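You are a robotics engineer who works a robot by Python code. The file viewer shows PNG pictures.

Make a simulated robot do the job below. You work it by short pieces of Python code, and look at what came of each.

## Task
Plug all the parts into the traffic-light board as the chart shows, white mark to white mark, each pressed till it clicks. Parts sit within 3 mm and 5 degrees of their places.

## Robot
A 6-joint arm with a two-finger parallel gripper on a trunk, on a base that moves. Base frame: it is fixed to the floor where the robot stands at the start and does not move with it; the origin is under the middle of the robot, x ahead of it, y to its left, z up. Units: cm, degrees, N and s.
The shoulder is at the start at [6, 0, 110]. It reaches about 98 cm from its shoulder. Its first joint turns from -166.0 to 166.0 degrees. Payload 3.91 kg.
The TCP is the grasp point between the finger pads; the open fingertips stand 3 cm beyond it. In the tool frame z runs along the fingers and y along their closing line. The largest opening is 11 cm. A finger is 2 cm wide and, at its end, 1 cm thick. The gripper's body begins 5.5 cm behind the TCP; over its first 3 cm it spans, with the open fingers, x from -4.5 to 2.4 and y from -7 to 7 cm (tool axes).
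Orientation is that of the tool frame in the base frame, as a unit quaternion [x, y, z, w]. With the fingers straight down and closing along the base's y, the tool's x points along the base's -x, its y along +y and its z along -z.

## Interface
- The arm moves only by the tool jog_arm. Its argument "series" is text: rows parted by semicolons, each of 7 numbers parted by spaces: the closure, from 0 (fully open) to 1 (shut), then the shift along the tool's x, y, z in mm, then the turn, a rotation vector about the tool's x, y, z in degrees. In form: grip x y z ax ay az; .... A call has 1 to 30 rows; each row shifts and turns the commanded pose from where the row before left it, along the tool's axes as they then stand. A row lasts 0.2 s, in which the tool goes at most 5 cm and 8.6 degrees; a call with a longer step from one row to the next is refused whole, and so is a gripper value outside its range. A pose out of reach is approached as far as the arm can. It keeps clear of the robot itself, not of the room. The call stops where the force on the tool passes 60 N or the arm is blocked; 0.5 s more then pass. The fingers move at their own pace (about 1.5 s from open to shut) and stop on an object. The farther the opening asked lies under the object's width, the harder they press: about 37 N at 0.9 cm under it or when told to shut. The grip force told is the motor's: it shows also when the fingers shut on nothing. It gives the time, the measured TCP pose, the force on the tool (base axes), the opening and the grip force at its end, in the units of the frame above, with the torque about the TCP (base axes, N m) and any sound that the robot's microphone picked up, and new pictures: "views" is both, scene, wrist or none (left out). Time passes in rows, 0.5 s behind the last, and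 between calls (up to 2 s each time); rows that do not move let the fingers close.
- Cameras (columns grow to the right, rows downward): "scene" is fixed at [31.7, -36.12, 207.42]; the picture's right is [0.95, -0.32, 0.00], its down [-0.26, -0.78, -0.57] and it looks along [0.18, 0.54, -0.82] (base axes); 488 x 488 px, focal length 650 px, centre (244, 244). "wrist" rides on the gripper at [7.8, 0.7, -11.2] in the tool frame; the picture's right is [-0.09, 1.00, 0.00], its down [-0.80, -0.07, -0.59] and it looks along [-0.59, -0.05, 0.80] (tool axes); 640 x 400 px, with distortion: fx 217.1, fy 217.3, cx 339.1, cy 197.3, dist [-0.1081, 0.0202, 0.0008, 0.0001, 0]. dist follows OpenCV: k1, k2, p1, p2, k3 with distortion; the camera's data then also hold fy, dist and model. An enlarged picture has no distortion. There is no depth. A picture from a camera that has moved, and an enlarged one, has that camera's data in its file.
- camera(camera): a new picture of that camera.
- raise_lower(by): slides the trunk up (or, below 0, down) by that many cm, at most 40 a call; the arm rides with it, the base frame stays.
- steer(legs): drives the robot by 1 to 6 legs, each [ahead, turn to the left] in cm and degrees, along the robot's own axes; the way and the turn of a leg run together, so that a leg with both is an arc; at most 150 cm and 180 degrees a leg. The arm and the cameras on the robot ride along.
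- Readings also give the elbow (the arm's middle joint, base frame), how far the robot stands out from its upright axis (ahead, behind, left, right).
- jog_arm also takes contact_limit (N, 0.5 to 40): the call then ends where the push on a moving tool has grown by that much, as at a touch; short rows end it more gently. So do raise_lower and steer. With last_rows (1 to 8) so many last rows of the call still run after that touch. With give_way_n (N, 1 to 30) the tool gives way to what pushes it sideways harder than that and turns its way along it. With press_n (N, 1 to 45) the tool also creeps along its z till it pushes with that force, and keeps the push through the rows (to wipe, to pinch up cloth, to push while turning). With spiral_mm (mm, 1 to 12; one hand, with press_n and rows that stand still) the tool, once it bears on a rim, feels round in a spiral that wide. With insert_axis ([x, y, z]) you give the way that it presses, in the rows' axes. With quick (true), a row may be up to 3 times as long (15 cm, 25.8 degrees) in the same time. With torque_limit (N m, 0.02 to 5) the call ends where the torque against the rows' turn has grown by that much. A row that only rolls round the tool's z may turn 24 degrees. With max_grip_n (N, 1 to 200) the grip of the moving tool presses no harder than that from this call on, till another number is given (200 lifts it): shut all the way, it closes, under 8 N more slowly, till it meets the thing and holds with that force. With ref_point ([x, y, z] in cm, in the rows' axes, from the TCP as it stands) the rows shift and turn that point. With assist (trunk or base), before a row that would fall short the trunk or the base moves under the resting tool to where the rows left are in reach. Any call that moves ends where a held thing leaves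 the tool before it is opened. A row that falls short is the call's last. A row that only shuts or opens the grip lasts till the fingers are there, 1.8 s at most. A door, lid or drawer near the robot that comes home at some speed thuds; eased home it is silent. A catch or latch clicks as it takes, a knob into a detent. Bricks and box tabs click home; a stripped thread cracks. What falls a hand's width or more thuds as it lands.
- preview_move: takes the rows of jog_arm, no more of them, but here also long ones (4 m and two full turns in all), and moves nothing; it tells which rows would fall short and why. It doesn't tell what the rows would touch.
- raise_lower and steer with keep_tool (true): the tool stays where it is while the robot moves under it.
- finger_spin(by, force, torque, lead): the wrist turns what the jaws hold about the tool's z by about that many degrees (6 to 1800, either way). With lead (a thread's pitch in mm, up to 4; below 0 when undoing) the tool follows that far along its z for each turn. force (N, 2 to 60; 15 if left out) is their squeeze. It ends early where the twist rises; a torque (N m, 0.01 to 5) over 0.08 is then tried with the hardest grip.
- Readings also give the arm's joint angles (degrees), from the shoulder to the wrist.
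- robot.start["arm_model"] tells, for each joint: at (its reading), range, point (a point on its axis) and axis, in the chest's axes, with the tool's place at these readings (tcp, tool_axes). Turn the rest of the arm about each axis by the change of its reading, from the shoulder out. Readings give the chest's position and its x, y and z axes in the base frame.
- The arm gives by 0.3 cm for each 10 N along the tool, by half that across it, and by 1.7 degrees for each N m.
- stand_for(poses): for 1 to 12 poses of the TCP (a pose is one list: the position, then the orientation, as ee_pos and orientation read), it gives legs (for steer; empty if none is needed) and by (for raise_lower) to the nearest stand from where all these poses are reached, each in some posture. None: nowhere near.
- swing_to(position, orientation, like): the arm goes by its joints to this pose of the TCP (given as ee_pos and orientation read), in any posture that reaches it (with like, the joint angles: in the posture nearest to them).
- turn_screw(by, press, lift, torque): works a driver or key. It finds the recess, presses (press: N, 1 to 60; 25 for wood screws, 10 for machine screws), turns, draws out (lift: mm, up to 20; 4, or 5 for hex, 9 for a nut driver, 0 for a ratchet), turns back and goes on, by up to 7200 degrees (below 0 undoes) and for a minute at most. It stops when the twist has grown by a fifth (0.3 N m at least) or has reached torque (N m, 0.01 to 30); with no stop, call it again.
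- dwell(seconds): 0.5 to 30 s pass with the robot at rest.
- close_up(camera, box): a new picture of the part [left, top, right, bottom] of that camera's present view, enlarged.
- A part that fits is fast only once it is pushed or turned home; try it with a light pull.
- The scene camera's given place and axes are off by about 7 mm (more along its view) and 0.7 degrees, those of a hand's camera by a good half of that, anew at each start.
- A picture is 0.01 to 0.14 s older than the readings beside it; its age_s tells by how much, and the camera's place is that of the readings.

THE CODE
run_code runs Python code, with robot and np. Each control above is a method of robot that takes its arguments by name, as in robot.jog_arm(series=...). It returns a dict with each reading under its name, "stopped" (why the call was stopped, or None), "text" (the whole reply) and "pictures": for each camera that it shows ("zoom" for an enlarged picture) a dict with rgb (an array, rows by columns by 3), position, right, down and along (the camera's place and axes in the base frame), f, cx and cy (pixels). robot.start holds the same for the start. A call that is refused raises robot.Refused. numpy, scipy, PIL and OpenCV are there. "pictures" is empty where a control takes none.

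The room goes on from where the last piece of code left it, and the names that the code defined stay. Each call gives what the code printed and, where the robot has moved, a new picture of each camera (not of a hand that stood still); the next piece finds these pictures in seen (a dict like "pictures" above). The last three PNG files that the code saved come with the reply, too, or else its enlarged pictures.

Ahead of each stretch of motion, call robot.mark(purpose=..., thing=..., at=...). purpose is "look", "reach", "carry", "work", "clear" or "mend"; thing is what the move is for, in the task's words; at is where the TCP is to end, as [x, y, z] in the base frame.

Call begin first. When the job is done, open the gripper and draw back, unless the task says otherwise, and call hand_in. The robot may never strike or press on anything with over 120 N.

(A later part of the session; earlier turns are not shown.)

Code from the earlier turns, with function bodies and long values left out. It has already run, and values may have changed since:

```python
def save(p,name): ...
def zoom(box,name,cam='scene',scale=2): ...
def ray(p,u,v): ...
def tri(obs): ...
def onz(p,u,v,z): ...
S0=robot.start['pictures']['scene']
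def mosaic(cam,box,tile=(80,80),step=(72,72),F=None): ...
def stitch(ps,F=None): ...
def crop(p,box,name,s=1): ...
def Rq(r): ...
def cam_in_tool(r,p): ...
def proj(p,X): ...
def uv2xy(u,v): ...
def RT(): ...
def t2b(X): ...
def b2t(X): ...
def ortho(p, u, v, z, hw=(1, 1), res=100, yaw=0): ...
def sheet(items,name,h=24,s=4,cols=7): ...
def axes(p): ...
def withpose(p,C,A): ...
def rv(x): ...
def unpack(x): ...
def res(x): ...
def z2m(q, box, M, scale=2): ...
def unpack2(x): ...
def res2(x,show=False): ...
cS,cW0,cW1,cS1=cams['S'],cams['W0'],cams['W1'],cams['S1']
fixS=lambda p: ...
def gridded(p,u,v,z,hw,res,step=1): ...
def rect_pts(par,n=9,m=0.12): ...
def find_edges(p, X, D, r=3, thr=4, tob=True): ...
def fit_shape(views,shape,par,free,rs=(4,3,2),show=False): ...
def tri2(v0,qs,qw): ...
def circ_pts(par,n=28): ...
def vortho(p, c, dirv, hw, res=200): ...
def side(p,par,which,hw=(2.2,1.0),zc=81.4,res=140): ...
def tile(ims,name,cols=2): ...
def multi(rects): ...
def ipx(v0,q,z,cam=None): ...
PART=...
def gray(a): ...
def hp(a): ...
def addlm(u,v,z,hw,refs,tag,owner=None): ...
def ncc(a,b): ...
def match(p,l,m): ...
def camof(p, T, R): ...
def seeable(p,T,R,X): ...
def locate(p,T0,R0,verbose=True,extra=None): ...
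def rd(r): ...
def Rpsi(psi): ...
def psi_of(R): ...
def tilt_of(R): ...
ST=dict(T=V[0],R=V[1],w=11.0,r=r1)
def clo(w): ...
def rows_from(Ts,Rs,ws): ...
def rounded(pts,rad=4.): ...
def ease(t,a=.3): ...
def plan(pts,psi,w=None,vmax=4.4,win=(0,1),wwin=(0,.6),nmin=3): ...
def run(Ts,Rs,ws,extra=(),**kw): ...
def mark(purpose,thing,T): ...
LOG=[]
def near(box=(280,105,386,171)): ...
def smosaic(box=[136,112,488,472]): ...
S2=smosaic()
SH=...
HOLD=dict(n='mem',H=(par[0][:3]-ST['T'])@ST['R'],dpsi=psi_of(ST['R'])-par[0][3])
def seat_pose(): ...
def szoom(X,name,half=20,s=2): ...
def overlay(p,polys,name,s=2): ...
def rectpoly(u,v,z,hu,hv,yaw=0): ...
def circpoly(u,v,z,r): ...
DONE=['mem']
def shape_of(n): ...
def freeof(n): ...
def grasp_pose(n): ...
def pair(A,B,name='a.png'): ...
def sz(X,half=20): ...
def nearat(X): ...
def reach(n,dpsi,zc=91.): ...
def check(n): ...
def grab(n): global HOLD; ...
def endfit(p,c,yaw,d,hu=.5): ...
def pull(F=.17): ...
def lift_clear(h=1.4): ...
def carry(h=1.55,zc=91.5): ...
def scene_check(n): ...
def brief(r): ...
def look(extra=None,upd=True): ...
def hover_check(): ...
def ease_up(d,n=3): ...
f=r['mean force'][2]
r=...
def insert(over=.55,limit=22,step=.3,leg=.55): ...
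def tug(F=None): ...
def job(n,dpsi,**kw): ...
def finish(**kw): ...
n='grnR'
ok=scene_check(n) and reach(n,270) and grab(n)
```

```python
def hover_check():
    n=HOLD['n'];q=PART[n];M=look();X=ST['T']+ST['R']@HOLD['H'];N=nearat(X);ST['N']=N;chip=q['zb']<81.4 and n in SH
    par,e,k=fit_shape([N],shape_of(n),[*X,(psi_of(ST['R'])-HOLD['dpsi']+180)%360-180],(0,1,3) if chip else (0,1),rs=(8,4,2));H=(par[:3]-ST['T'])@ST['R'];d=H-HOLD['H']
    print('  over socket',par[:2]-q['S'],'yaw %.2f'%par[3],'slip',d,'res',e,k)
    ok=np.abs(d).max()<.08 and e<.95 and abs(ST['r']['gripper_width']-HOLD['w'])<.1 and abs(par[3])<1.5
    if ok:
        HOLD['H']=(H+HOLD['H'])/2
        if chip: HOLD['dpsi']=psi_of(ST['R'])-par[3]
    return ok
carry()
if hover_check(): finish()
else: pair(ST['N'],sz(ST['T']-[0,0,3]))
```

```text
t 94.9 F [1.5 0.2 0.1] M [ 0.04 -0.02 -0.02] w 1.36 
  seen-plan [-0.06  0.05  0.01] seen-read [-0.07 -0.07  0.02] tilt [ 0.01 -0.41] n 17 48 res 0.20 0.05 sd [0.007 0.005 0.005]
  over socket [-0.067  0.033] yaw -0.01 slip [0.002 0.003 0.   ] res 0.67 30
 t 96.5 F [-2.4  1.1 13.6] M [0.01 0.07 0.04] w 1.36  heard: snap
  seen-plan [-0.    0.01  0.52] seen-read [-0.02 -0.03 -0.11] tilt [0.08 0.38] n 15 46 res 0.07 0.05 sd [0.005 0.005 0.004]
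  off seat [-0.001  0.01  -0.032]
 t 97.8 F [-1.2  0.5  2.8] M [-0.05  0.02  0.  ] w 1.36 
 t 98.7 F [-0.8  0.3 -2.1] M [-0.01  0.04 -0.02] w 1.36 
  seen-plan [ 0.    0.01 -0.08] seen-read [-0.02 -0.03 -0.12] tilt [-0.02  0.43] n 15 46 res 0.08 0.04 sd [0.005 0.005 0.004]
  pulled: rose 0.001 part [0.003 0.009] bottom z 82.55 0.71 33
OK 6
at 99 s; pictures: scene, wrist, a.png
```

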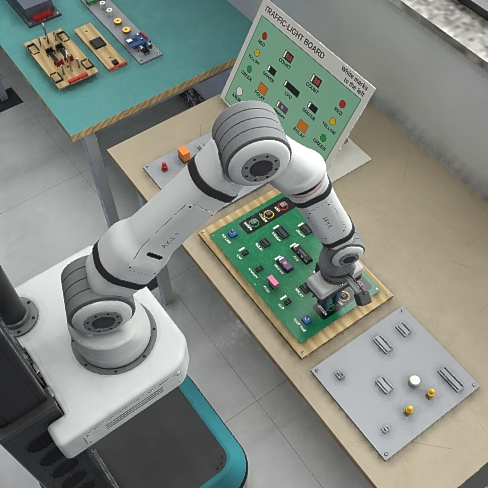

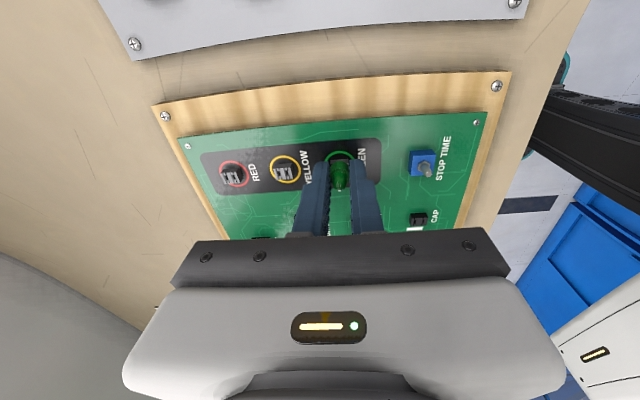

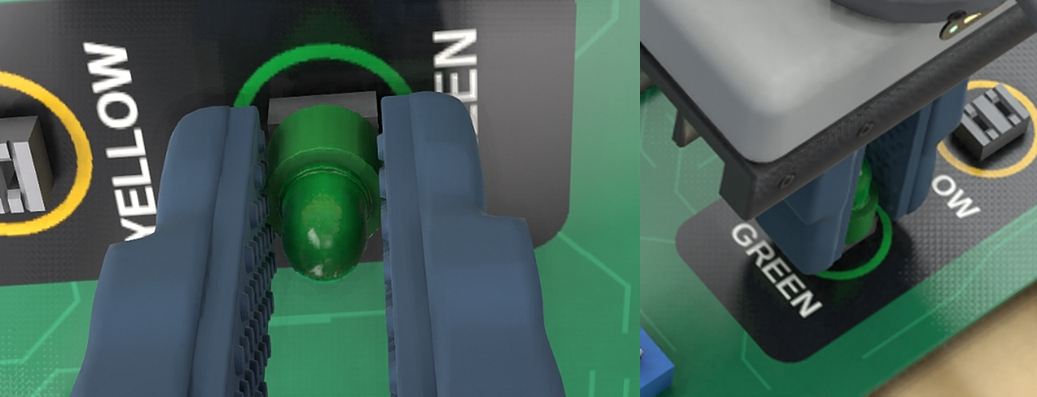

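```python
def grab(n):
    global HOLD
    q=PART[n];G=grasp_pose(n);mark('reach',q['name'],G);T=ST['T'];loose=q['zb']<81.4;chip=loose and n in SH
    pts=[G] if T[2]-G[2]<2.2 else [np.r_[G[:2],T[2]-.8],G]
    r=run(*plan(pts,(q['yaw']+q['dpsi'])%360,nmin=4,vmax=1.5),extra=['%.4f 0 0 0 0 0 0'%clo(ST['w']),'1 0 0 0 0 0 0']);ST['w']=0
    M=look();X=np.r_[q['p'],q['zt']];N=nearat(X);ST['N']=N
    Y=X+ST['R'][:,1]*((ST['T']-X)@ST['R'][:,1]) if loose else X
    yaw=(psi_of(ST['R'])-q['dpsi']) if chip else q['yaw']
    par,e,k=fit_shape([N],shape_of(n),[*Y,yaw],(0,1,3) if chip else (0,1),rs=(8,4,2))
    H=(par[:3]-ST['T'])@ST['R'];HOLD=dict(n=n,H=H,dpsi=psi_of(ST['R'])-par[3],w=r['gripper_width'],R=ST['R'].copy(),yaw=par[3])
    if n in SH and not chip: HOLD['dpsi']=q['dpsi']
    print('  held',par[:2]-q['p'],'res',e,k,'H',H,'dpsi %.2f'%HOLD['dpsi'],'tips above body bottom %.2f'%(ST['T'][2]-3-q['zb']))
    return abs(r['gripper_width']-2*q['hw'])<.36 and abs(H[1])<.12 and abs(H[0])<.25 and ST['T'][2]-3-q['zb']>.11 and e<.95
job('yelR',270)
```

```text
scene yelR [0.002 0.007] 0.00 0.19 38
  opened 2.34 None []
 t 102.1 F [0.  0.1 0.1] M [ 0.02 -0.01 -0.02] w 2.34 
  seen-plan [-0.03 -0.13 -0.15] seen-read [-0.06  0.05  0.03] tilt [-0.15  0.44] n 5 88 res 0.21 0.03 sd [0.023 0.006 0.011]
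  part yelR [ 72.614 -25.191  82.522   0.   ] moved [-0.005 -0.009] 0.00 res 0.35 40
 t 103.7 F [-0.7 -0.1 -0. ] M [-0.03  0.03 -0.02] w 1.36 
  seen-plan [ 0.06  0.08 -0.1 ] seen-read [-0.07 -0.06  0.05] tilt [0.15 0.1 ] n 3 78 res 0.13 0.03 sd [0.02  0.004 0.01 ]
  held [0.071 0.   ] res 0.7 34 H [ 0.085 -0.007  2.129] dpsi 269.94 tips above body bottom 0.22
 t 106.5 F [ 0.5 -0.6 -0.3] M [-0.01  0.02  0.04] w 1.35 
  seen-plan [-0.07  0.1  -0.06] seen-read [-0.03 -0.04  0.15] tilt [ 0.19 -0.12] n 25 46 res 0.20 0.05 sd [0.007 0.008 0.006]
  over socket [-0.062  0.103] yaw -0.00 slip [-0.007 -0.005  0.   ] res 0.57 32
 t 108.3 F [-3.3  4.3 14.1] M [0.13 0.02 0.01] w 1.35  heard: snap
  seen-plan [0.   0.02 0.55] seen-read [-0.02 -0.07 -0.09] tilt [0.29 0.09] n 23 44 res 0.20 0.05 sd [0.006 0.005 0.006]
  off seat [ 0.001  0.017 -0.004]
 t 109.6 F [-0.9  4.   1.1] M [ 0.07  0.01 -0.01] w 1.35 
 t 110.5 F [-1.9  1.7 -2. ] M [0.07 0.02 0.03] w 1.35 
  seen-plan [ 0.01  0.02 -0.01] seen-read [-0.02 -0.06 -0.1 ] tilt [0.11 0.03] n 23 44 res 0.19 0.05 sd [0.006 0.006 0.006]
  pulled: rose 0.001 part [0.013 0.022] bottom z 82.58 0.53 36
OK 7
at 111 s; pictures: scene, wrist, a.png
```

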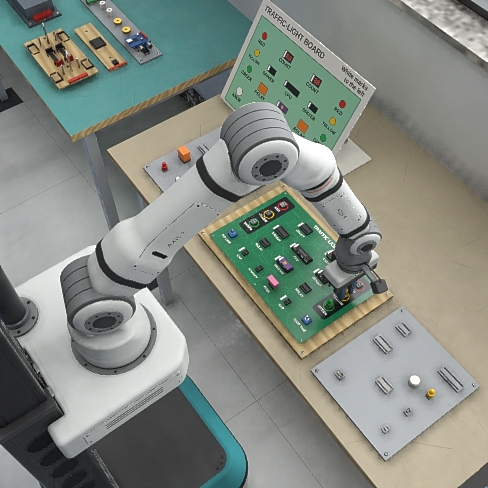

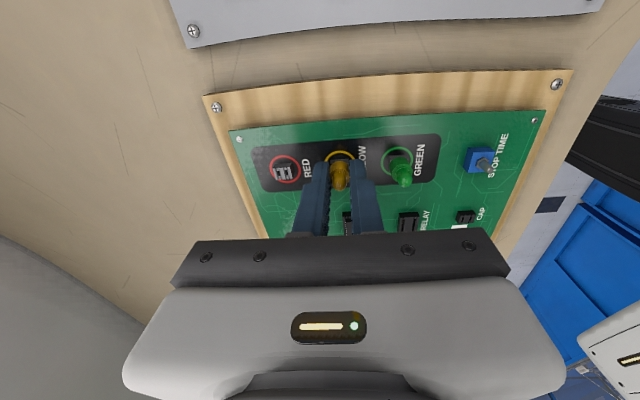

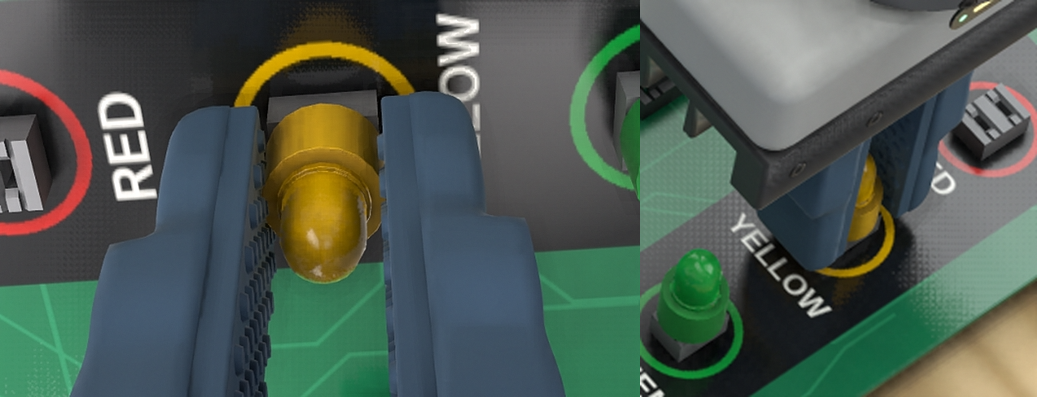

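```python
for n in('knob1','knob2'): PART[n].update(zt=82.527,r=.969,zs=83.0,tip=81.3)
n='knob1';ok=scene_check(n) and reach(n,270) and grab(n)
if ok: carry(h=2.0);ok=hover_check()
print(ok);pair(ST['N'],sz(ST['T']-[0,0,4]))
```

```text
scene knob1 [ 0.012 -0.006] 0.00 0.69 41
False
at 111 s; pictures: a.png
```

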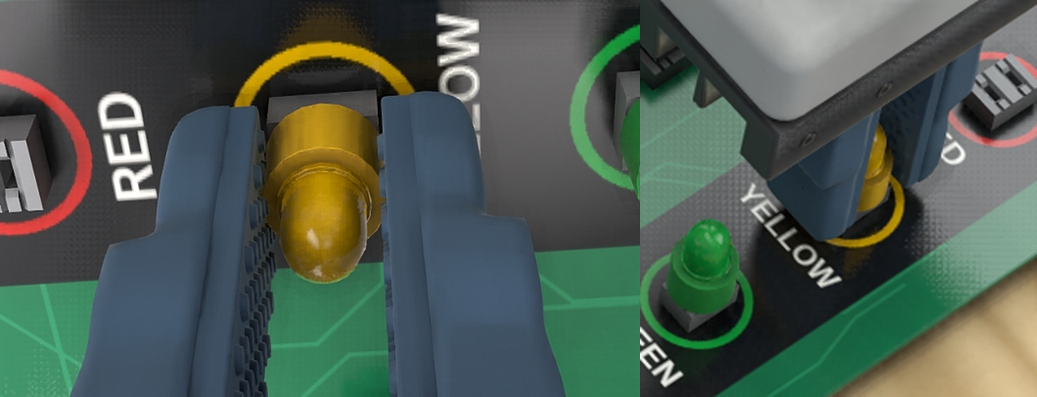

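```python
for p_ in(cS,cW1,S2): print(fit_shape([p_],circ_pts,[77.87,-21.291,82.527,.97],(0,1,3),rs=(2,1.5)))
def scene_check(n):
    q=PART[n];X=np.r_[q['p'],q['zt']];Z=sz(X,20)
    par,e,k=fit_shape([Z],shape_of(n),[*X,q['yaw']],freeof(n),rs=(4,3,2));print('  scene',n,par[:2]-q['p'],'%.2f'%(par[3]-q['yaw']),e,k)
    return np.abs(par[:2]-q['p']).max()<.08 and e<.9 and k>=20
n='knob1';ok=reach(n,270);N=ST['N']
print(fit_shape([N],circ_pts,[77.87,-21.291,82.527,.97],(0,1,3),rs=(4,3)))
overlay(N,[circpoly(77.87,-21.291,82.527,.969),circpoly(77.87,-21.291,80.735,1.07)],'a.png',1)
```

```text
(array([ 77.881, -21.292,  82.527,   0.972]), 0.28, 31)
(array([ 77.861, -21.288,  82.527,   0.967]), 0.16, 31)
(array([ 77.874, -21.305,  82.527,   0.97 ]), 0.32, 31)
  opened 3.02 None []
 t 114.0 F [-0.6  0.1  0.3] M [0.01 0.02 0.  ] w 3.02 
  seen-plan [ 0.07 -0.03  0.13] seen-read [-0.03 -0.13 -0.03] tilt [0.05 0.05] n 5 98 res 0.17 0.03 sd [0.02  0.003 0.006]
  part knob1 [ 77.829 -21.279  82.527   0.   ] moved [-0.041  0.012] 0.00 res 0.86 41
(array([ 77.857, -21.292,  82.527,   0.981]), 0.68, 30)
at 114 s; pictures: scene, wrist, a.png
```

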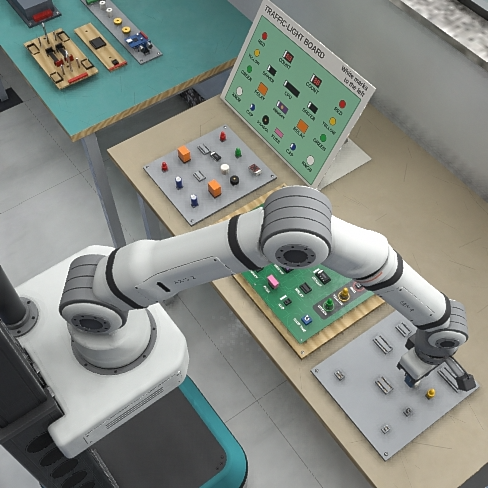

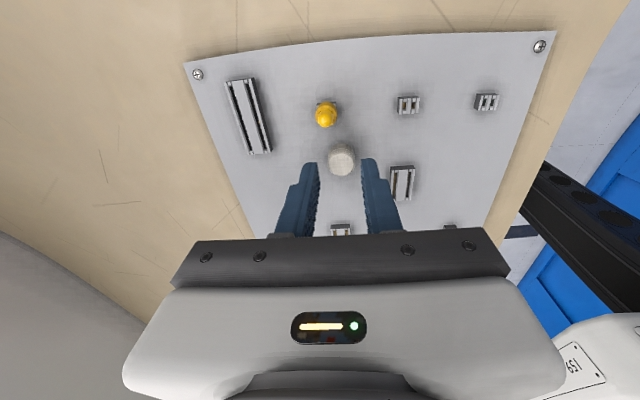

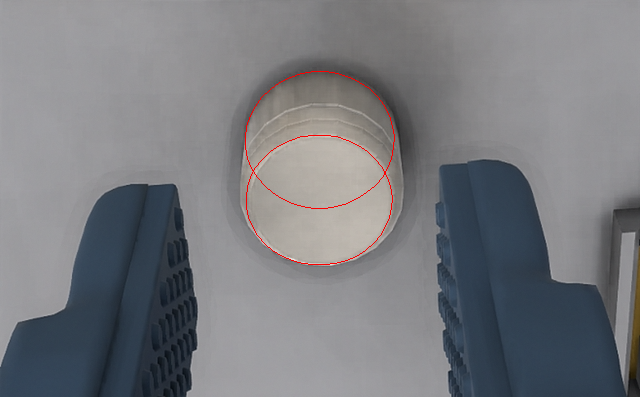

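```python
_shape_of=shape_of
def shape_of(n):
    if not n.startswith('knob'): return _shape_of(n)
    def f(par):  # outline as the hand camera sees it: near part of the foot, far part of the top
        a=np.radians(psi_of(ST['R']));t=a+np.radians(np.linspace(-50,50,16));t2=t+np.pi
        X=np.vstack([np.c_[par[0]+1.07*np.cos(t),par[1]+1.07*np.sin(t),0*t+par[2]-1.79],np.c_[par[0]+.975*np.cos(t2),par[1]+.975*np.sin(t2),0*t+par[2]]])
        tt=np.r_[t,t2];return X,np.c_[-np.sin(tt),np.cos(tt),0*tt]
    return f
print(fit_shape([N],shape_of(n),[77.87,-21.291,82.527,0],(0,1),rs=(6,4,2)))
ok=grab(n)
if ok: carry(h=2.0);ok=hover_check()
print(ok);pair(ST['N'],sz(ST['T']-[0,0,4]))
```

```text
(array([ 77.843, -21.274,  82.527,   0.   ]), 0.81, 34)
 t 115.8 F [ 0.2 -0.3 -0.4] M [ 0.04 -0.01  0.03] w 2.06 
  seen-plan [-0.04  0.07 -0.12] seen-read [ 0.02 -0.02  0.  ] tilt [0.04 0.04] n 6 91 res 0.19 0.03 sd [0.013 0.002 0.004]
  held [-0.05  -0.019] res 0.46 34 H [0.094 0.01  1.653] dpsi 270.45 tips above body bottom 0.45
 t 118.4 F [-0.  -0.1 -0.4] M [ 0.05 -0.01 -0.04] w 2.06 
  seen-plan [ 0.16 -0.02 -0.01] seen-read [-0.01 -0.03 -0.01] tilt [-0.    0.01] n 22 49 res 0.19 0.05 sd [0.007 0.006 0.011]
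  over socket [ 0.182 -0.023] yaw -0.01 slip [ 0.008 -0.02  -0.   ] res 0.41 34
True
at 118 s; pictures: scene, wrist, a.png
```

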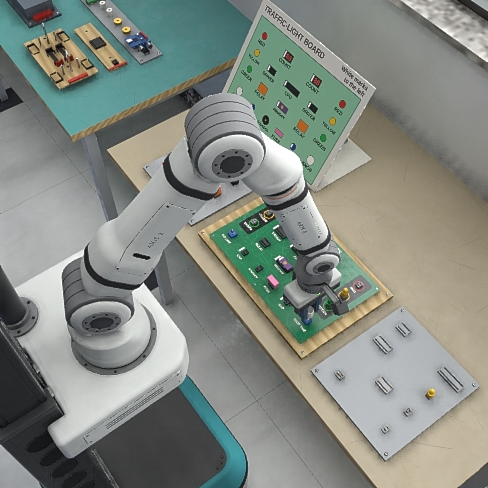

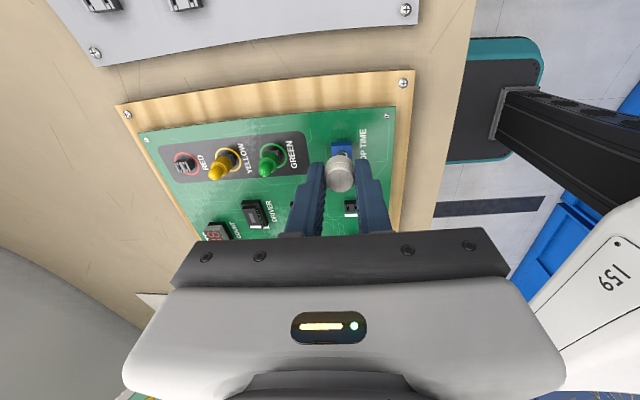

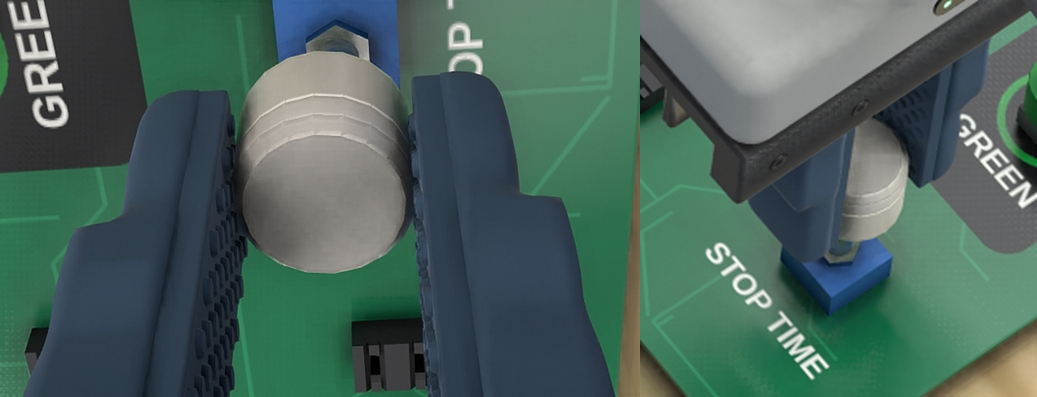

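```python
ok=insert(over=.6,leg=1.15,limit=20)
if ok and not ST['r']['stopped']: ok=tug()
print(ok);pair(ST['N'],sz(ST['T']-[0,0,4]))
```

```text
t 120.5 F [-1.   1.2 14.8] M [-0.02  0.05  0.03] w 2.06  heard: snap
  seen-plan [0.   0.   0.54] seen-read [-0.06 -0.14 -0.02] tilt [ 0.13 -0.04] n 14 45 res 0.19 0.05 sd [0.007 0.006 0.011]
  off seat [ 0.004  0.001 -0.059]
 t 121.8 F [-0.3 -0.3 -0.2] M [ 0.    0.01 -0.01] w 2.06 
 t 122.7 F [-0.4  0.   0.4] M [0.01 0.03 0.01] w 2.06 
 t 123.6 F [-0.7  0.3 -2.1] M [0.02 0.06 0.04] w 2.06 
  seen-plan [ 0.01 -0.   -0.08] seen-read [-0.07 -0.14 -0.02] tilt [0.03 0.  ] n 14 45 res 0.19 0.03 sd [0.007 0.006 0.011]
  pulled: rose 0.004 part [ 0.02  -0.005] bottom z 82.94 0.5 34
True
at 124 s; pictures: scene, wrist, a.png
```

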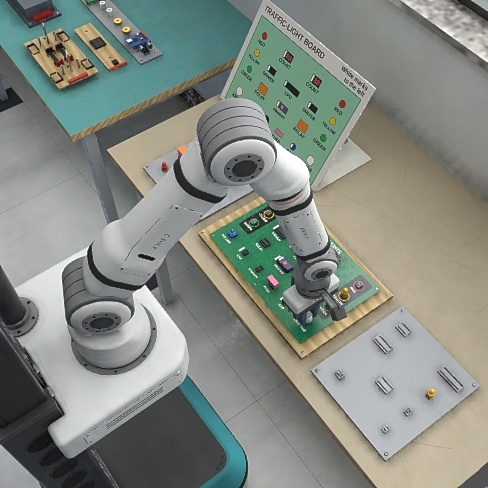

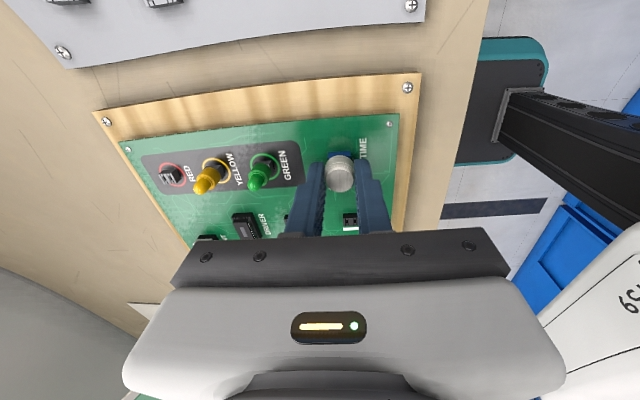

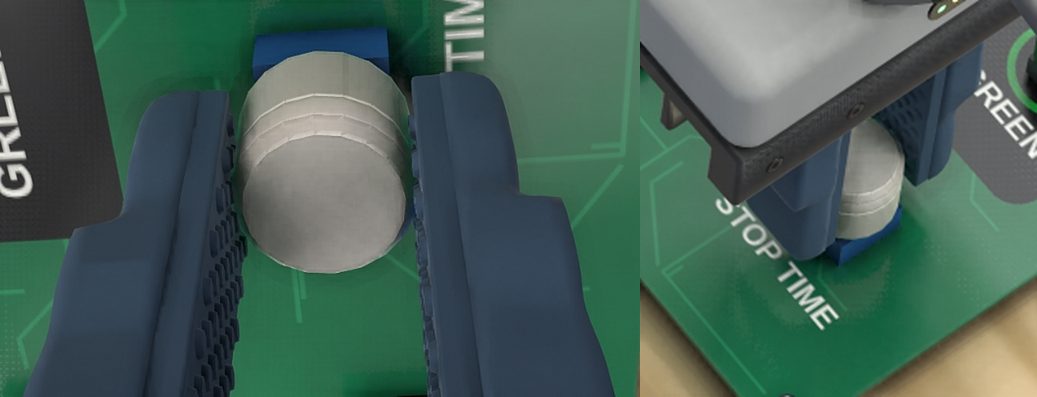

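```python
PART['knob2']['zs']=82.94
def tug(F=None):
    n=HOLD['n'];q=PART[n];r=ease_up((ST['r']['force'][2]-.3)/29,4);heard='pop' in r['text']
    for i in range(4):
        f=r['mean force'][2]
        if f<-.7 or heard: break
        r=ease_up(np.clip((f+1.3)/28,.08,.16),2);heard='pop' in r['text']
    look(upd=False);T,R=LOG[-1]['T'],LOG[-1]['R'];X=T+R@HOLD['H'];N=nearat(X);ST['N']=N
    par,e,k=fit_shape([N],shape_of(n),[*X,0],(0,1),rs=(8,4,2))
    print('  pulled: rose %.3f'%(T[2]-HOLD['Tin'][2]),'part',par[:2]-q['S'],'bottom z %.2f'%(par[2]-q['zt']+q['zb']),e,k)
    ok=T[2]-HOLD['Tin'][2]<.04 and r['mean force'][2]<-.7 and not heard
    if ok: DONE.append(n)
    return ok
job('yelL',270)
```

```text
scene yelL [0.008 0.006] 0.00 0.21 38
  opened 3.06 None []
 t 127.2 F [-0.1 -0.1 -1. ] M [0. 0. 0.] w 2.36 
  seen-plan [-0.11 -0.12  0.07] seen-read [-0.13 -0.08 -0.01] tilt [-0.27 -0.19] n 5 88 res 0.19 0.03 sd [0.023 0.006 0.008]
  part yelL [ 78.602 -25.187  82.522   0.   ] moved [-0.017 -0.005] 0.00 res 0.31 40
 t 129.0 F [ 0.1 -0.   0. ] M [-0.02 -0.    0.05] w 1.34 
  seen-plan [-0.02  0.09 -0.06] seen-read [-0.01  0.05  0.07] tilt [0.08 0.12] n 5 78 res 0.24 0.03 sd [0.017 0.004 0.006]
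  held [0.002 0.01 ] res 0.62 35 H [ 0.085 -0.017  2.172] dpsi 269.92 tips above body bottom 0.26
 t 133.1 F [-0.3 -0.   0.8] M [0.03 0.   0.02] w 1.33 
  seen-plan [ 0.18 -0.   -0.04] seen-read [ 0.1  -0.02 -0.08] tilt [-0.14  0.02] n 57 32 res 0.17 0.05 sd [0.003 0.003 0.003]
  over socket [0.17  0.009] yaw 0.04 slip [-0.008  0.006  0.   ] res 0.54 31
 t 134.8 F [-0.1  2.5 14.8] M [ 0.04 -0.02  0.01] w 1.33  heard: snap
  seen-plan [0.02 0.02 0.53] seen-read [ 0.08 -0.04 -0.07] tilt [0.11 0.14] n 58 0 res 0.20 -1.00 sd [0.003 0.004 0.005]
  off seat [ 0.02   0.019 -0.023]
 t 136.1 F [0.5 2.5 0.8] M [ 0.07 -0.06 -0.02] w 1.33 
 t 137.0 F [ 1.2  2.8 -1.7] M [ 0.08 -0.06 -0.03] w 1.33 
  seen-plan [ 0.03  0.02 -0.05] seen-read [ 0.08 -0.05 -0.07] tilt [0.   0.13] n 55 0 res 0.17 -1.00 sd [0.003 0.004 0.005]
  pulled: rose -0.001 part [0.025 0.012] bottom z 82.56 0.37 35
OK 9
at 137 s; pictures: scene, wrist, a.png
```

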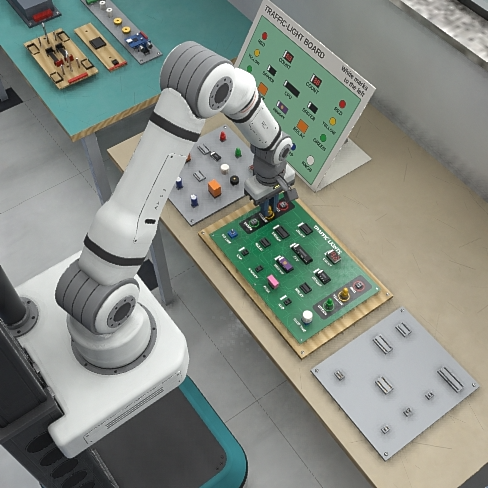

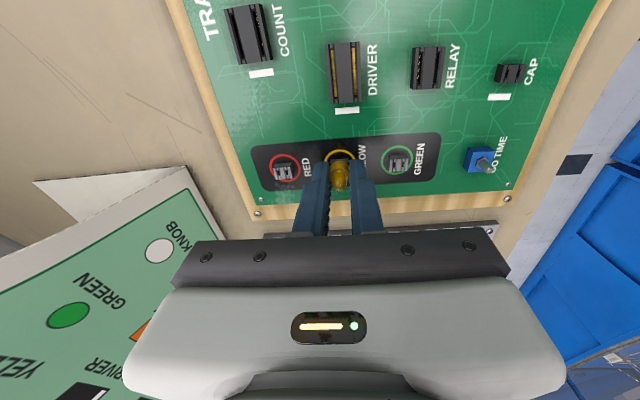

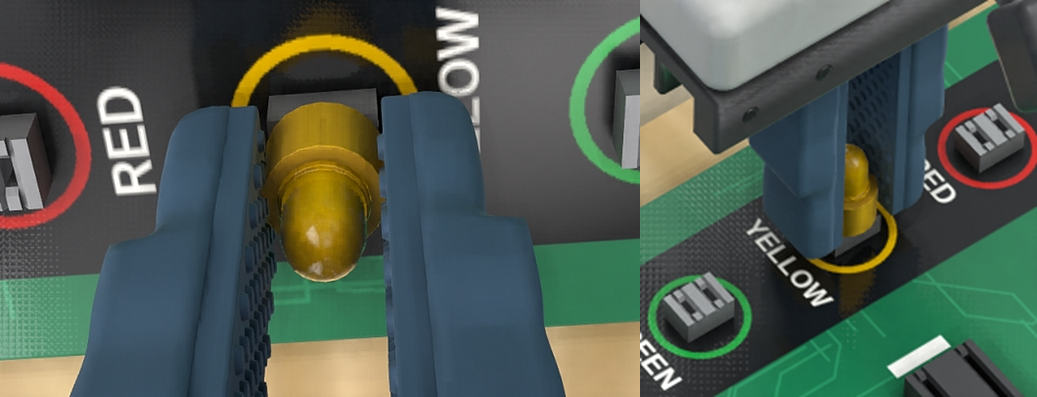

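```python
cS0=fixS(S0)
for n_,(a,b) in dict(L=(221,98),R=(315,191)).items(): print('chart foot',n_,b2t(onz(cS0,a,b,80)))
vR=b2t(onz(cS0,315,191,80))[1];o,d=ray(cS0,376,89);o,d=b2t(o),b2t(d);print('chart top',o+d*(vR-o[1])/d[1])
job('drv2',270)
```

```text
chart foot L [93.658 72.034 80.   ]
chart foot R [93.918 30.471 80.   ]
chart top [108.937  30.471 105.669]
  scene drv2 [-0.002 -0.003] 0.10 0.06 75
  opened 2.34 None []
 t 140.4 F [0.  0.1 0.7] M [0.02 0.01 0.01] w 2.34 
  seen-plan [-0.09 -0.09  0.02] seen-read [-0.01 -0.24  0.12] tilt [ 0.29 -0.22] n 5 64 res 0.08 0.02 sd [0.011 0.011 0.006]
  part drv2 [79.484 53.614 81.79   8.564] moved [-0.023 -0.024] 0.06 res 0.2 75
 t 142.1 F [-0.   0.1  0. ] M [ 0.02 -0.02  0.01] w 1.29 
  seen-plan [ 0.01 -0.04  0.07] seen-read [-0.03 -0.16  0.07] tilt [-0.12  0.05] n 2 55 res 0.10 0.02 sd [0.021 0.011 0.013]
  held [ 0.003 -0.007] res 0.23 75 H [-0.028 -0.005  2.771] dpsi 270.08 tips above body bottom 0.28
 t 145.0 F [-0.3  0.6  0.2] M [0.01 0.01 0.01] w 1.29 
  seen-plan [ 0.03  0.02 -0.1 ] seen-read [ 0.   -0.12 -0.  ] tilt [-0.11  0.18] n 76 0 res 0.13 -1.00 sd [0.004 0.004 0.004]
  over socket [0.028 0.031] yaw 0.11 slip [-0.001  0.     0.   ] res 0.24 75
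 t 146.6 F [-1.4 -0.1 13.4] M [ 0.01  0.13 -0.03] w 1.29  heard: snap
  seen-plan [-0.    0.03  0.52] seen-read [ 0.14 -0.05 -0.06] tilt [ 0.24 -0.05] n 73 0 res 0.13 -1.00 sd [0.003 0.003 0.003]
  off seat [-0.004  0.033 -0.03 ]
 t 147.9 F [-0.1 -0.3  3.6] M [ 0.05  0.09 -0.04] w 1.29 
 t 148.8 F [ 0.4  0.1 -1.6] M [0.01 0.09 0.  ] w 1.29 
  seen-plan [ 0.    0.03 -0.09] seen-read [ 0.15 -0.05 -0.06] tilt [ 0.13 -0.05] n 73 0 res 0.13 -1.00 sd [0.003 0.003 0.003]
  pulled: rose 0.000 part [0.012 0.029] bottom z 82.55 0.31 74
OK 10
at 149 s; pictures: scene, wrist, a.png
```

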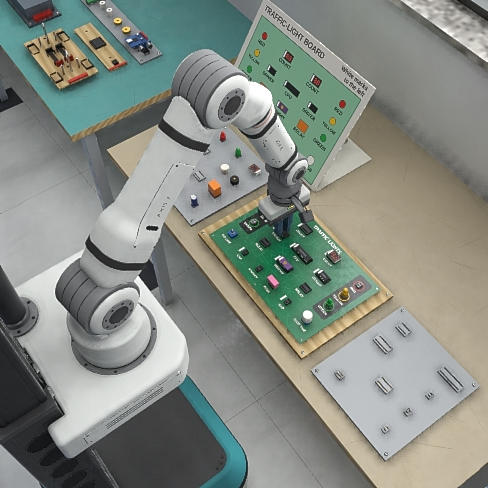

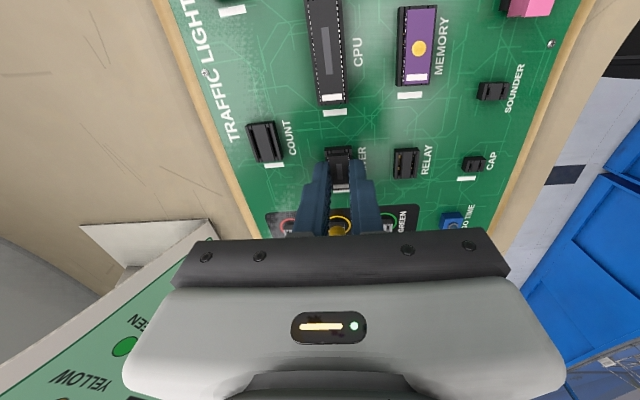

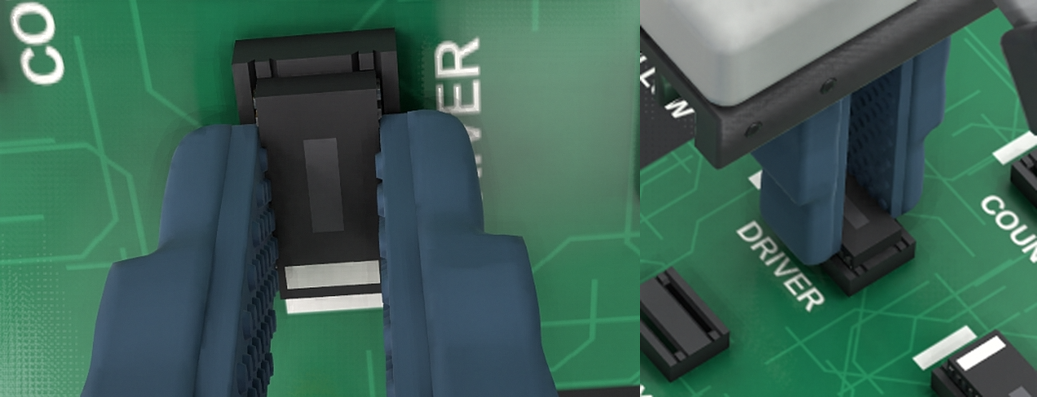

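```python
a=fit_shape([cS,cW1],circ_pts,[*PART['snd']['p'],82.62,.2],(2,3),rs=(3,2,1.5));print('dot',a)
b=fit_shape([cS,cW1],circ_pts,[*PART['snd']['p'],a[0][2],1.09],(2,3),rs=(2,1.5));print('rim',b)
for n in('capL','capR'):
    c=fit_shape([cS,cW1],circ_pts,[*PART[n]['p'],84.0,.79],(2,3),rs=(2,1.5));print(n,c);PART[n].update(zt=c[0][2],r=c[0][3])
PART['snd'].update(zt=b[0][2],r=b[0][3],tip=81.75,hw=1.1,open=3.0)
job('snd',270)
```

```text
dot (array([78.625, 43.79 , 82.627,  0.192]), 0.11, 58)
rim (array([78.625, 43.79 , 82.636,  1.058]), 0.3, 50)
capL (array([66.625, 50.79 , 84.008,  0.792]), 0.14, 56)
capR (array([66.625, 43.79 , 84.011,  0.791]), 0.19, 57)
  scene snd [-0.002  0.005] 0.00 0.23 36
  opened 2.98 None []
 t 152.1 F [0.4 0.6 1.2] M [0.02 0.   0.  ] w 2.98 
  seen-plan [0.13 0.05 0.02] seen-read [ 0.05  0.03 -0.02] tilt [ 0.15 -0.07] n 6 86 res 0.20 0.04 sd [0.022 0.004 0.009]
  part snd [78.602 43.815 82.636  0.   ] moved [-0.023  0.025] 0.00 res 0.74 37
STOPPED 10
at 152 s; pictures: scene, wrist, a.png
```

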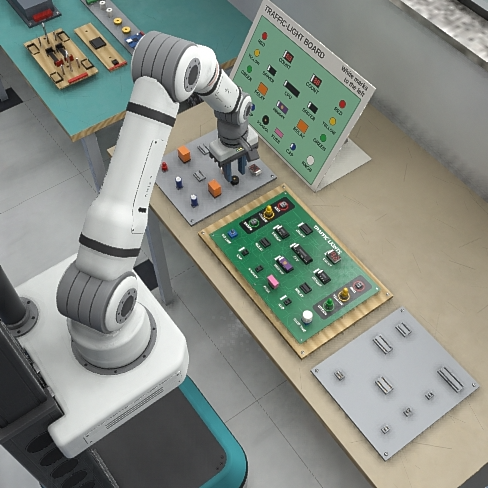

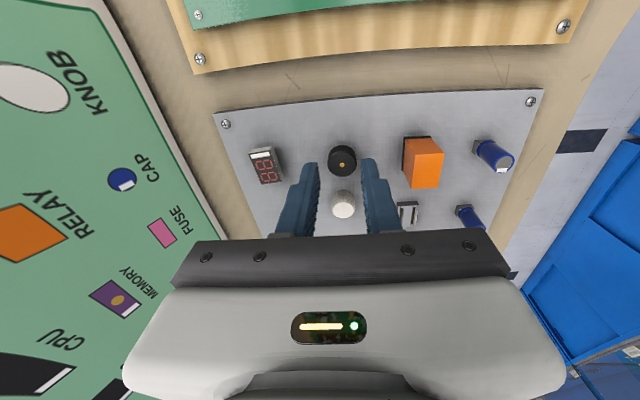

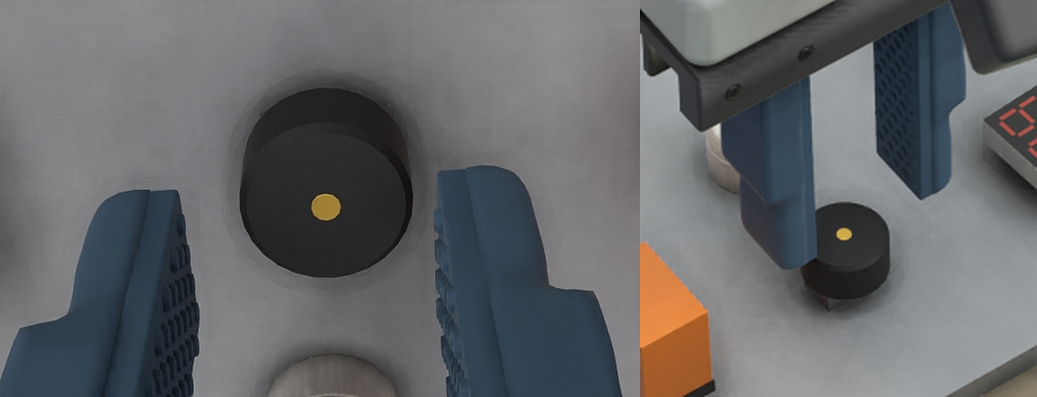

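```python
PART['snd'].update(zt=82.63,r=.192)
def check(n):
    q=PART[n];M=look();X=np.r_[q['p'],q['zt']];N=nearat(X)
    par,e,k=fit_shape([N],shape_of(n),[*X,q['yaw']],freeof(n),rs=(10,5,3));d=par[:2]-q['p']
    print('  part',n,'moved',d,'%.2f'%(par[3]-q['yaw']),'res',e,k);ST['N']=N
    return np.abs(d).max()<.08 and abs(par[3]-q['yaw'])<1 and e<1.0 and k>=25
def rest(n,h=1.55,**kw):
    ok=grab(n)
    if ok: carry(h);ok=hover_check() and insert(**kw) and tug()
    print('OK' if ok else 'STOPPED',len(DONE));pair(ST['N'],sz(ST['T']-[0,0,3]));return ok
if check('snd'): rest('snd')
```

```text
seen-plan [ 0. -0. -0.] seen-read [ 0.05  0.03 -0.02] tilt [ 0.15 -0.07] n 6 86 res 0.19 0.04 sd [0.022 0.004 0.008]
  part snd moved [-0.017  0.005] 0.00 res 0.12 42
 t 153.8 F [-0.   0.  -0.3] M [0.01 0.01 0.02] w 2.12 
  seen-plan [ 0.   -0.1  -0.07] seen-read [ 0.02 -0.07  0.06] tilt [ 0.08 -0.06] n 4 78 res 0.18 0.04 sd [0.02  0.004 0.008]
  held [ 0.024 -0.007] res 0.17 42 H [-0.093 -0.019  2.046] dpsi 270.13 tips above body bottom 0.24
 t 156.7 F [ 0.1 -0.  -0.3] M [-0.02 -0.    0.04] w 2.11 
  seen-plan [-0.1   0.13 -0.03] seen-read [ 0.08 -0.04 -0.01] tilt [-0.19 -0.17] n 74 0 res 0.10 -1.00 sd [0.002 0.003 0.005]
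  over socket [-0.103  0.125] yaw 0.04 slip [-0.    -0.003 -0.   ] res 0.16 42
 t 158.3 F [-0.7 -1.1 13.9] M [-0.    0.1   0.02] w 2.12  heard: snap
  seen-plan [ 0.01 -0.    0.55] seen-read [ 0.07 -0.09 -0.06] tilt [0.08 0.22] n 64 0 res 0.11 -1.00 sd [0.002 0.003 0.006]
  off seat [ 0.007 -0.001 -0.003]
 t 159.6 F [-0.4  0.1  0.4] M [ 0.01  0.12 -0.02] w 2.11 
 t 160.5 F [-0.5 -0.3 -2.7] M [0.02 0.08 0.01] w 2.11 
  seen-plan [ 0.01 -0.   -0.  ] seen-read [ 0.07 -0.09 -0.06] tilt [-0.05  0.24] n 63 0 res 0.12 -1.00 sd [0.002 0.003 0.006]
  pulled: rose 0.001 part [0.011 0.009] bottom z 82.58 0.16 42
OK 11
at 161 s; pictures: scene, wrist, a.png
```

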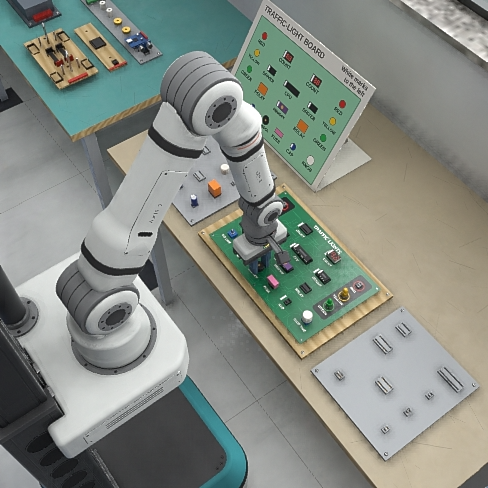

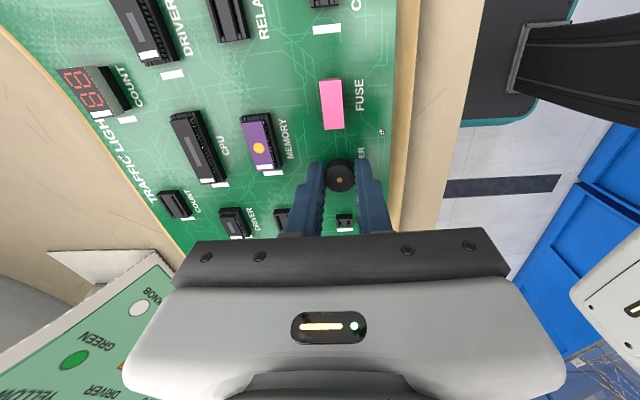

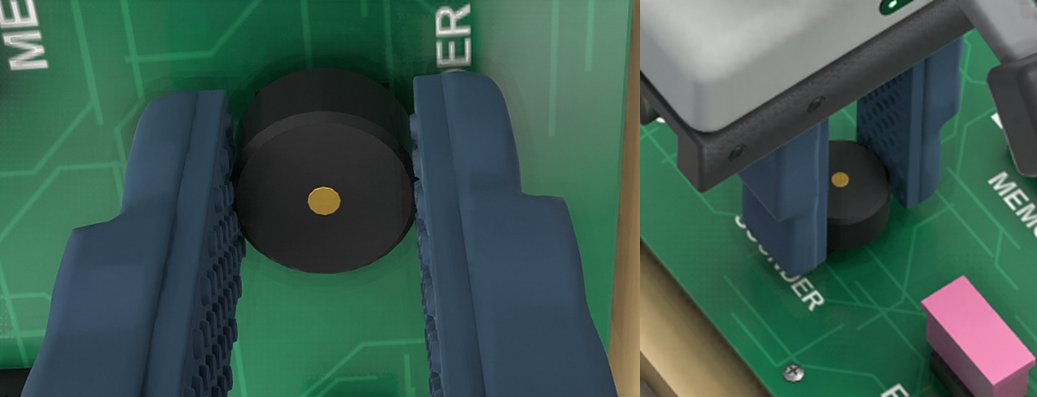

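```python
for n in('capL','capR'): PART[n].update(zt=84.01,r=.792,tip=82.0)
job('capR',270)
```

```text
scene capR [-0.007 -0.002] 0.00 0.2 42
  opened 3.0 None []
 t 163.8 F [ 0.7  1.1 -0.7] M [ 0.02 -0.02 -0.05] w 2.52 
  seen-plan [ 0.06 -0.1   0.11] seen-read [-0.01 -0.08 -0.02] tilt [0.14 0.01] n 6 80 res 0.13 0.04 sd [0.008 0.006 0.013]
  part capR moved [-0.008 -0.002] 0.00 res 0.15 42
 t 165.6 F [-0.1  0.   0.2] M [0.02 0.   0.03] w 1.42 
  seen-plan [0.06 0.03 0.1 ] seen-read [ 0.   -0.1   0.04] tilt [-0.26  0.33] n 4 80 res 0.06 0.04 sd [0.007 0.004 0.015]
  held [0.051 0.019] res 0.37 38 H [0.018 0.001 1.095] dpsi 269.70 tips above body bottom 0.67
 t 168.8 F [0.6 0.1 0.2] M [-0.06 -0.01  0.01] w 1.42 
  seen-plan [-0.05  0.01 -0.  ] seen-read [ 0.03 -0.1   0.01] tilt [-0.15 -0.1 ] n 32 0 res 0.08 -1.00 sd [0.004 0.004 0.009]
  over socket [-0.054  0.002] yaw 0.10 slip [ 0.005 -0.002  0.   ] res 0.24 39
 t 170.5 F [-1.  -0.  16.7] M [0.11 0.15 0.  ] w 1.42  heard: snap
  seen-plan [-0.    0.03  0.56] seen-read [-0.03 -0.02  0.03] tilt [ 0.14 -0.12] n 26 0 res 0.10 -1.00 sd [0.003 0.004 0.009]
  off seat [-0.001  0.027  0.011]
 t 171.8 F [-0.  -0.3  0.6] M [ 0.1   0.12 -0.01] w 1.42 
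 t 172.7 F [-0.6 -0.6 -2.5] M [ 0.1   0.13 -0.01] w 1.42 
  seen-plan [ 0.    0.03 -0.08] seen-read [-0.03 -0.02  0.03] tilt [ 0.09 -0.1 ] n 26 0 res 0.10 -1.00 sd [0.003 0.004 0.009]
  pulled: rose 0.001 part [0.009 0.02 ] bottom z 82.60 0.24 39
OK 12
at 173 s; pictures: scene, wrist, a.png
```

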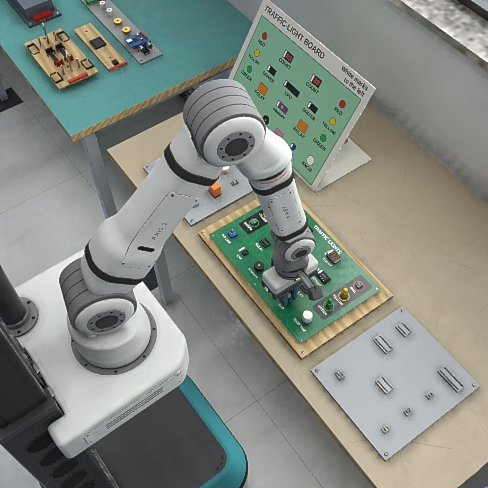

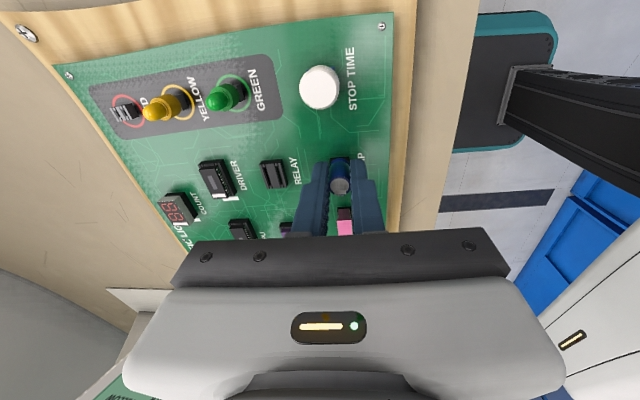

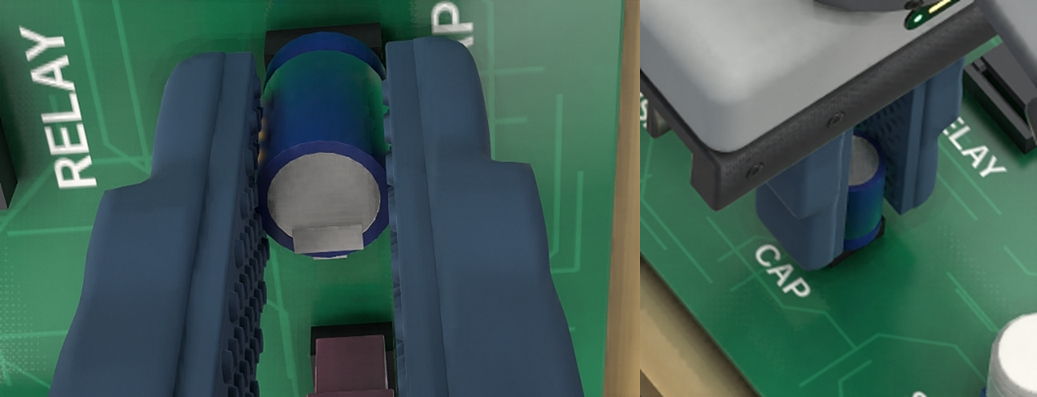

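```python
def job(n,dpsi,h=1.55,**kw):
    if reach(n,dpsi): return rest(n,h,**kw)
    print('STOPPED over the part');pair(ST['N'],sz(ST['T']-[0,0,4]))
job('capL',270)
```

```text
opened 2.55 None []
 t 177.0 F [-0.5  0.2  0.6] M [-0.01 -0.01  0.  ] w 2.55 
  seen-plan [0.   0.04 0.05] seen-read [-0.   -0.03 -0.04] tilt [ 0.12 -0.13] n 5 91 res 0.26 0.03 sd [0.018 0.008 0.028]
  part capL moved [-0.005  0.   ] 0.00 res 0.24 42
 t 178.6 F [-0.7 -0.2  0.6] M [ 0.    0.01 -0.01] w 1.43 
  seen-plan [ 0.06 -0.02 -0.  ] seen-read [ 0.03 -0.02  0.02] tilt [ 0.03 -0.1 ] n 3 66 res 0.37 0.02 sd [0.013 0.007 0.025]
  held [0.066 0.019] res 0.47 40 H [-0.039 -0.003  0.988] dpsi 270.26 tips above body bottom 0.56
 t 181.4 F [-1.6 -0.8  0.2] M [ 0.    0.01 -0.06] w 1.42 
  seen-plan [-0.06  0.07 -0.08] seen-read [-0.09  0.02 -0.08] tilt [ 0.11 -0.08] n 69 0 res 0.11 -1.00 sd [0.003 0.003 0.007]
  over socket [-0.053  0.071] yaw 0.03 slip [ 0.002 -0.006  0.   ] res 0.34 40
 t 183.1 F [ 0.2  3.5 15.8] M [0.05 0.05 0.  ] w 1.42  heard: snap
  seen-plan [0.01 0.01 0.54] seen-read [ 0.06 -0.01  0.04] tilt [ 0.2  -0.04] n 60 0 res 0.11 -1.00 sd [0.002 0.003 0.007]
  off seat [ 0.006  0.014 -0.011]
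 t 184.3 F [0.9 2.7 0.7] M [ 0.04 -0.01 -0.04] w 1.42 
 t 185.2 F [0.6 2.1 0.9] M [-0.02 -0.03  0.  ] w 1.42 
 t 186.1 F [-0.1 -0.2 -2.3] M [0.04 0.02 0.02] w 1.42 
  seen-plan [ 0.01  0.02 -0.15] seen-read [ 0.05 -0.01  0.04] tilt [ 0.08 -0.08] n 59 0 res 0.10 -1.00 sd [0.002 0.003 0.007]
  pulled: rose 0.003 part [0.016 0.015] bottom z 82.58 0.37 40
OK 13
at 186 s; pictures: scene, wrist, a.png
```

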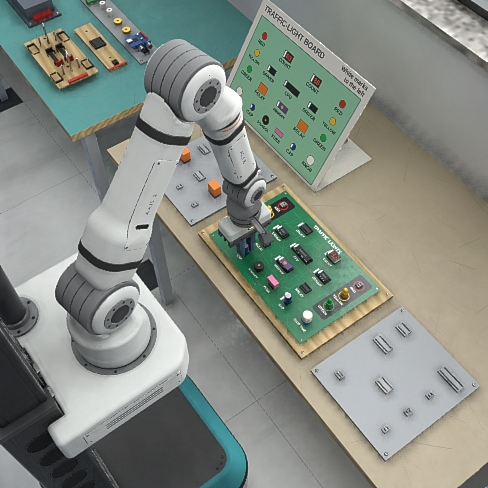

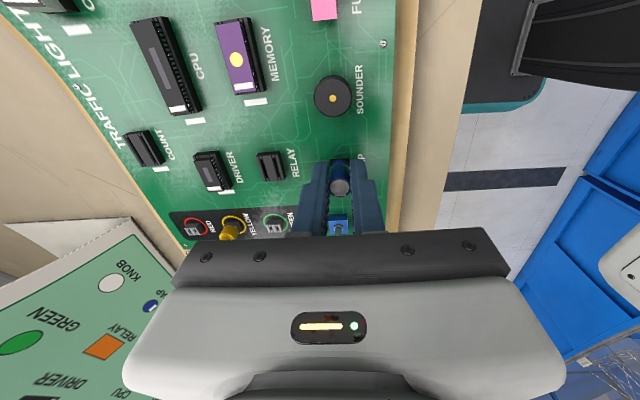

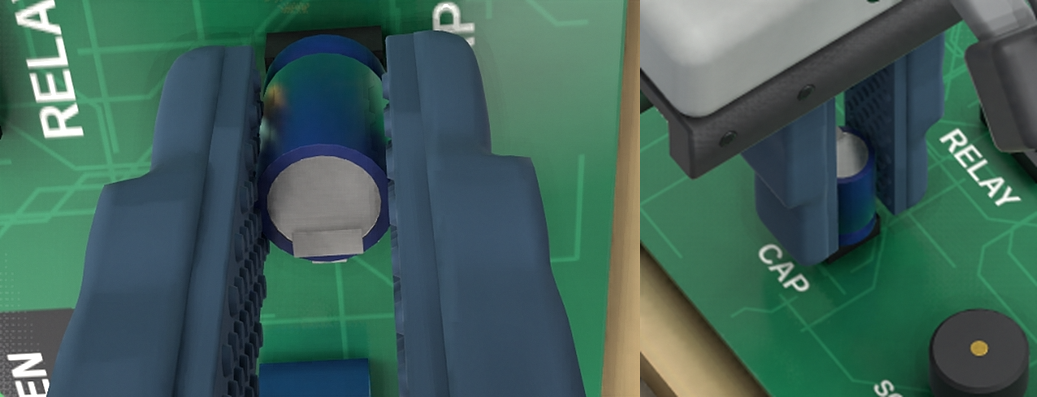

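```python
job('redR',270)
```

```text
opened 2.56 None []
 t 190.0 F [-0.5 -0.1 -0.1] M [-0.02 -0.01  0.01] w 2.56 
  seen-plan [ 0.15 -0.07  0.2 ] seen-read [ 0.06 -0.06 -0.05] tilt [-0.07  0.3 ] n 5 86 res 0.26 0.04 sd [0.008 0.014 0.014]
  part redR moved [ 0.008 -0.014] 0.00 res 0.31 38
 t 191.8 F [-0.1  0.2 -0. ] M [ 0.01 -0.   -0.03] w 1.32 
  seen-plan [-0.02 -0.06  0.01] seen-read [ 0.   -0.07  0.08] tilt [ 0.29 -0.01] n 5 75 res 0.34 0.06 sd [0.005 0.011 0.01 ]
  held [ 0.003 -0.002] res 0.55 30 H [-0.062 -0.009  2.237] dpsi 270.33 tips above body bottom 0.32
 t 196.1 F [-0.3  0.4  0.3] M [ 0.02 -0.01 -0.01] w 1.31 
  seen-plan [-0.25  0.01 -0.11] seen-read [-0.08 -0.11 -0.04] tilt [-0.02 -0.41] n 21 44 res 0.19 0.04 sd [0.009 0.006 0.009]
  over socket [-0.254 -0.003] yaw 0.01 slip [-0.002  0.004 -0.   ] res 0.58 30
 t 197.8 F [-1.2  0.7 13.5] M [0.   0.05 0.  ] w 1.31  heard: snap
  seen-plan [0.02 0.04 0.52] seen-read [-0.03 -0.02 -0.09] tilt [-0.15 -0.04] n 16 41 res 0.19 0.03 sd [0.009 0.005 0.01 ]
  off seat [ 0.017  0.044 -0.032]
 t 199.1 F [-0.6 -0.1  3.2] M [ 0.05 -0.03 -0.03] w 1.31 
 t 200.0 F [-0.4 -0.1 -1.9] M [-0.03 -0.03 -0.01] w 1.31 
  seen-plan [ 0.02  0.04 -0.09] seen-read [-0.03 -0.02 -0.09] tilt [-0.26 -0.02] n 17 41 res 0.18 0.03 sd [0.008 0.005 0.009]
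  pulled: rose 0.003 part [0.005 0.036] bottom z 82.56 0.51 32
OK 14
at 200 s; pictures: scene, wrist, a.png
```

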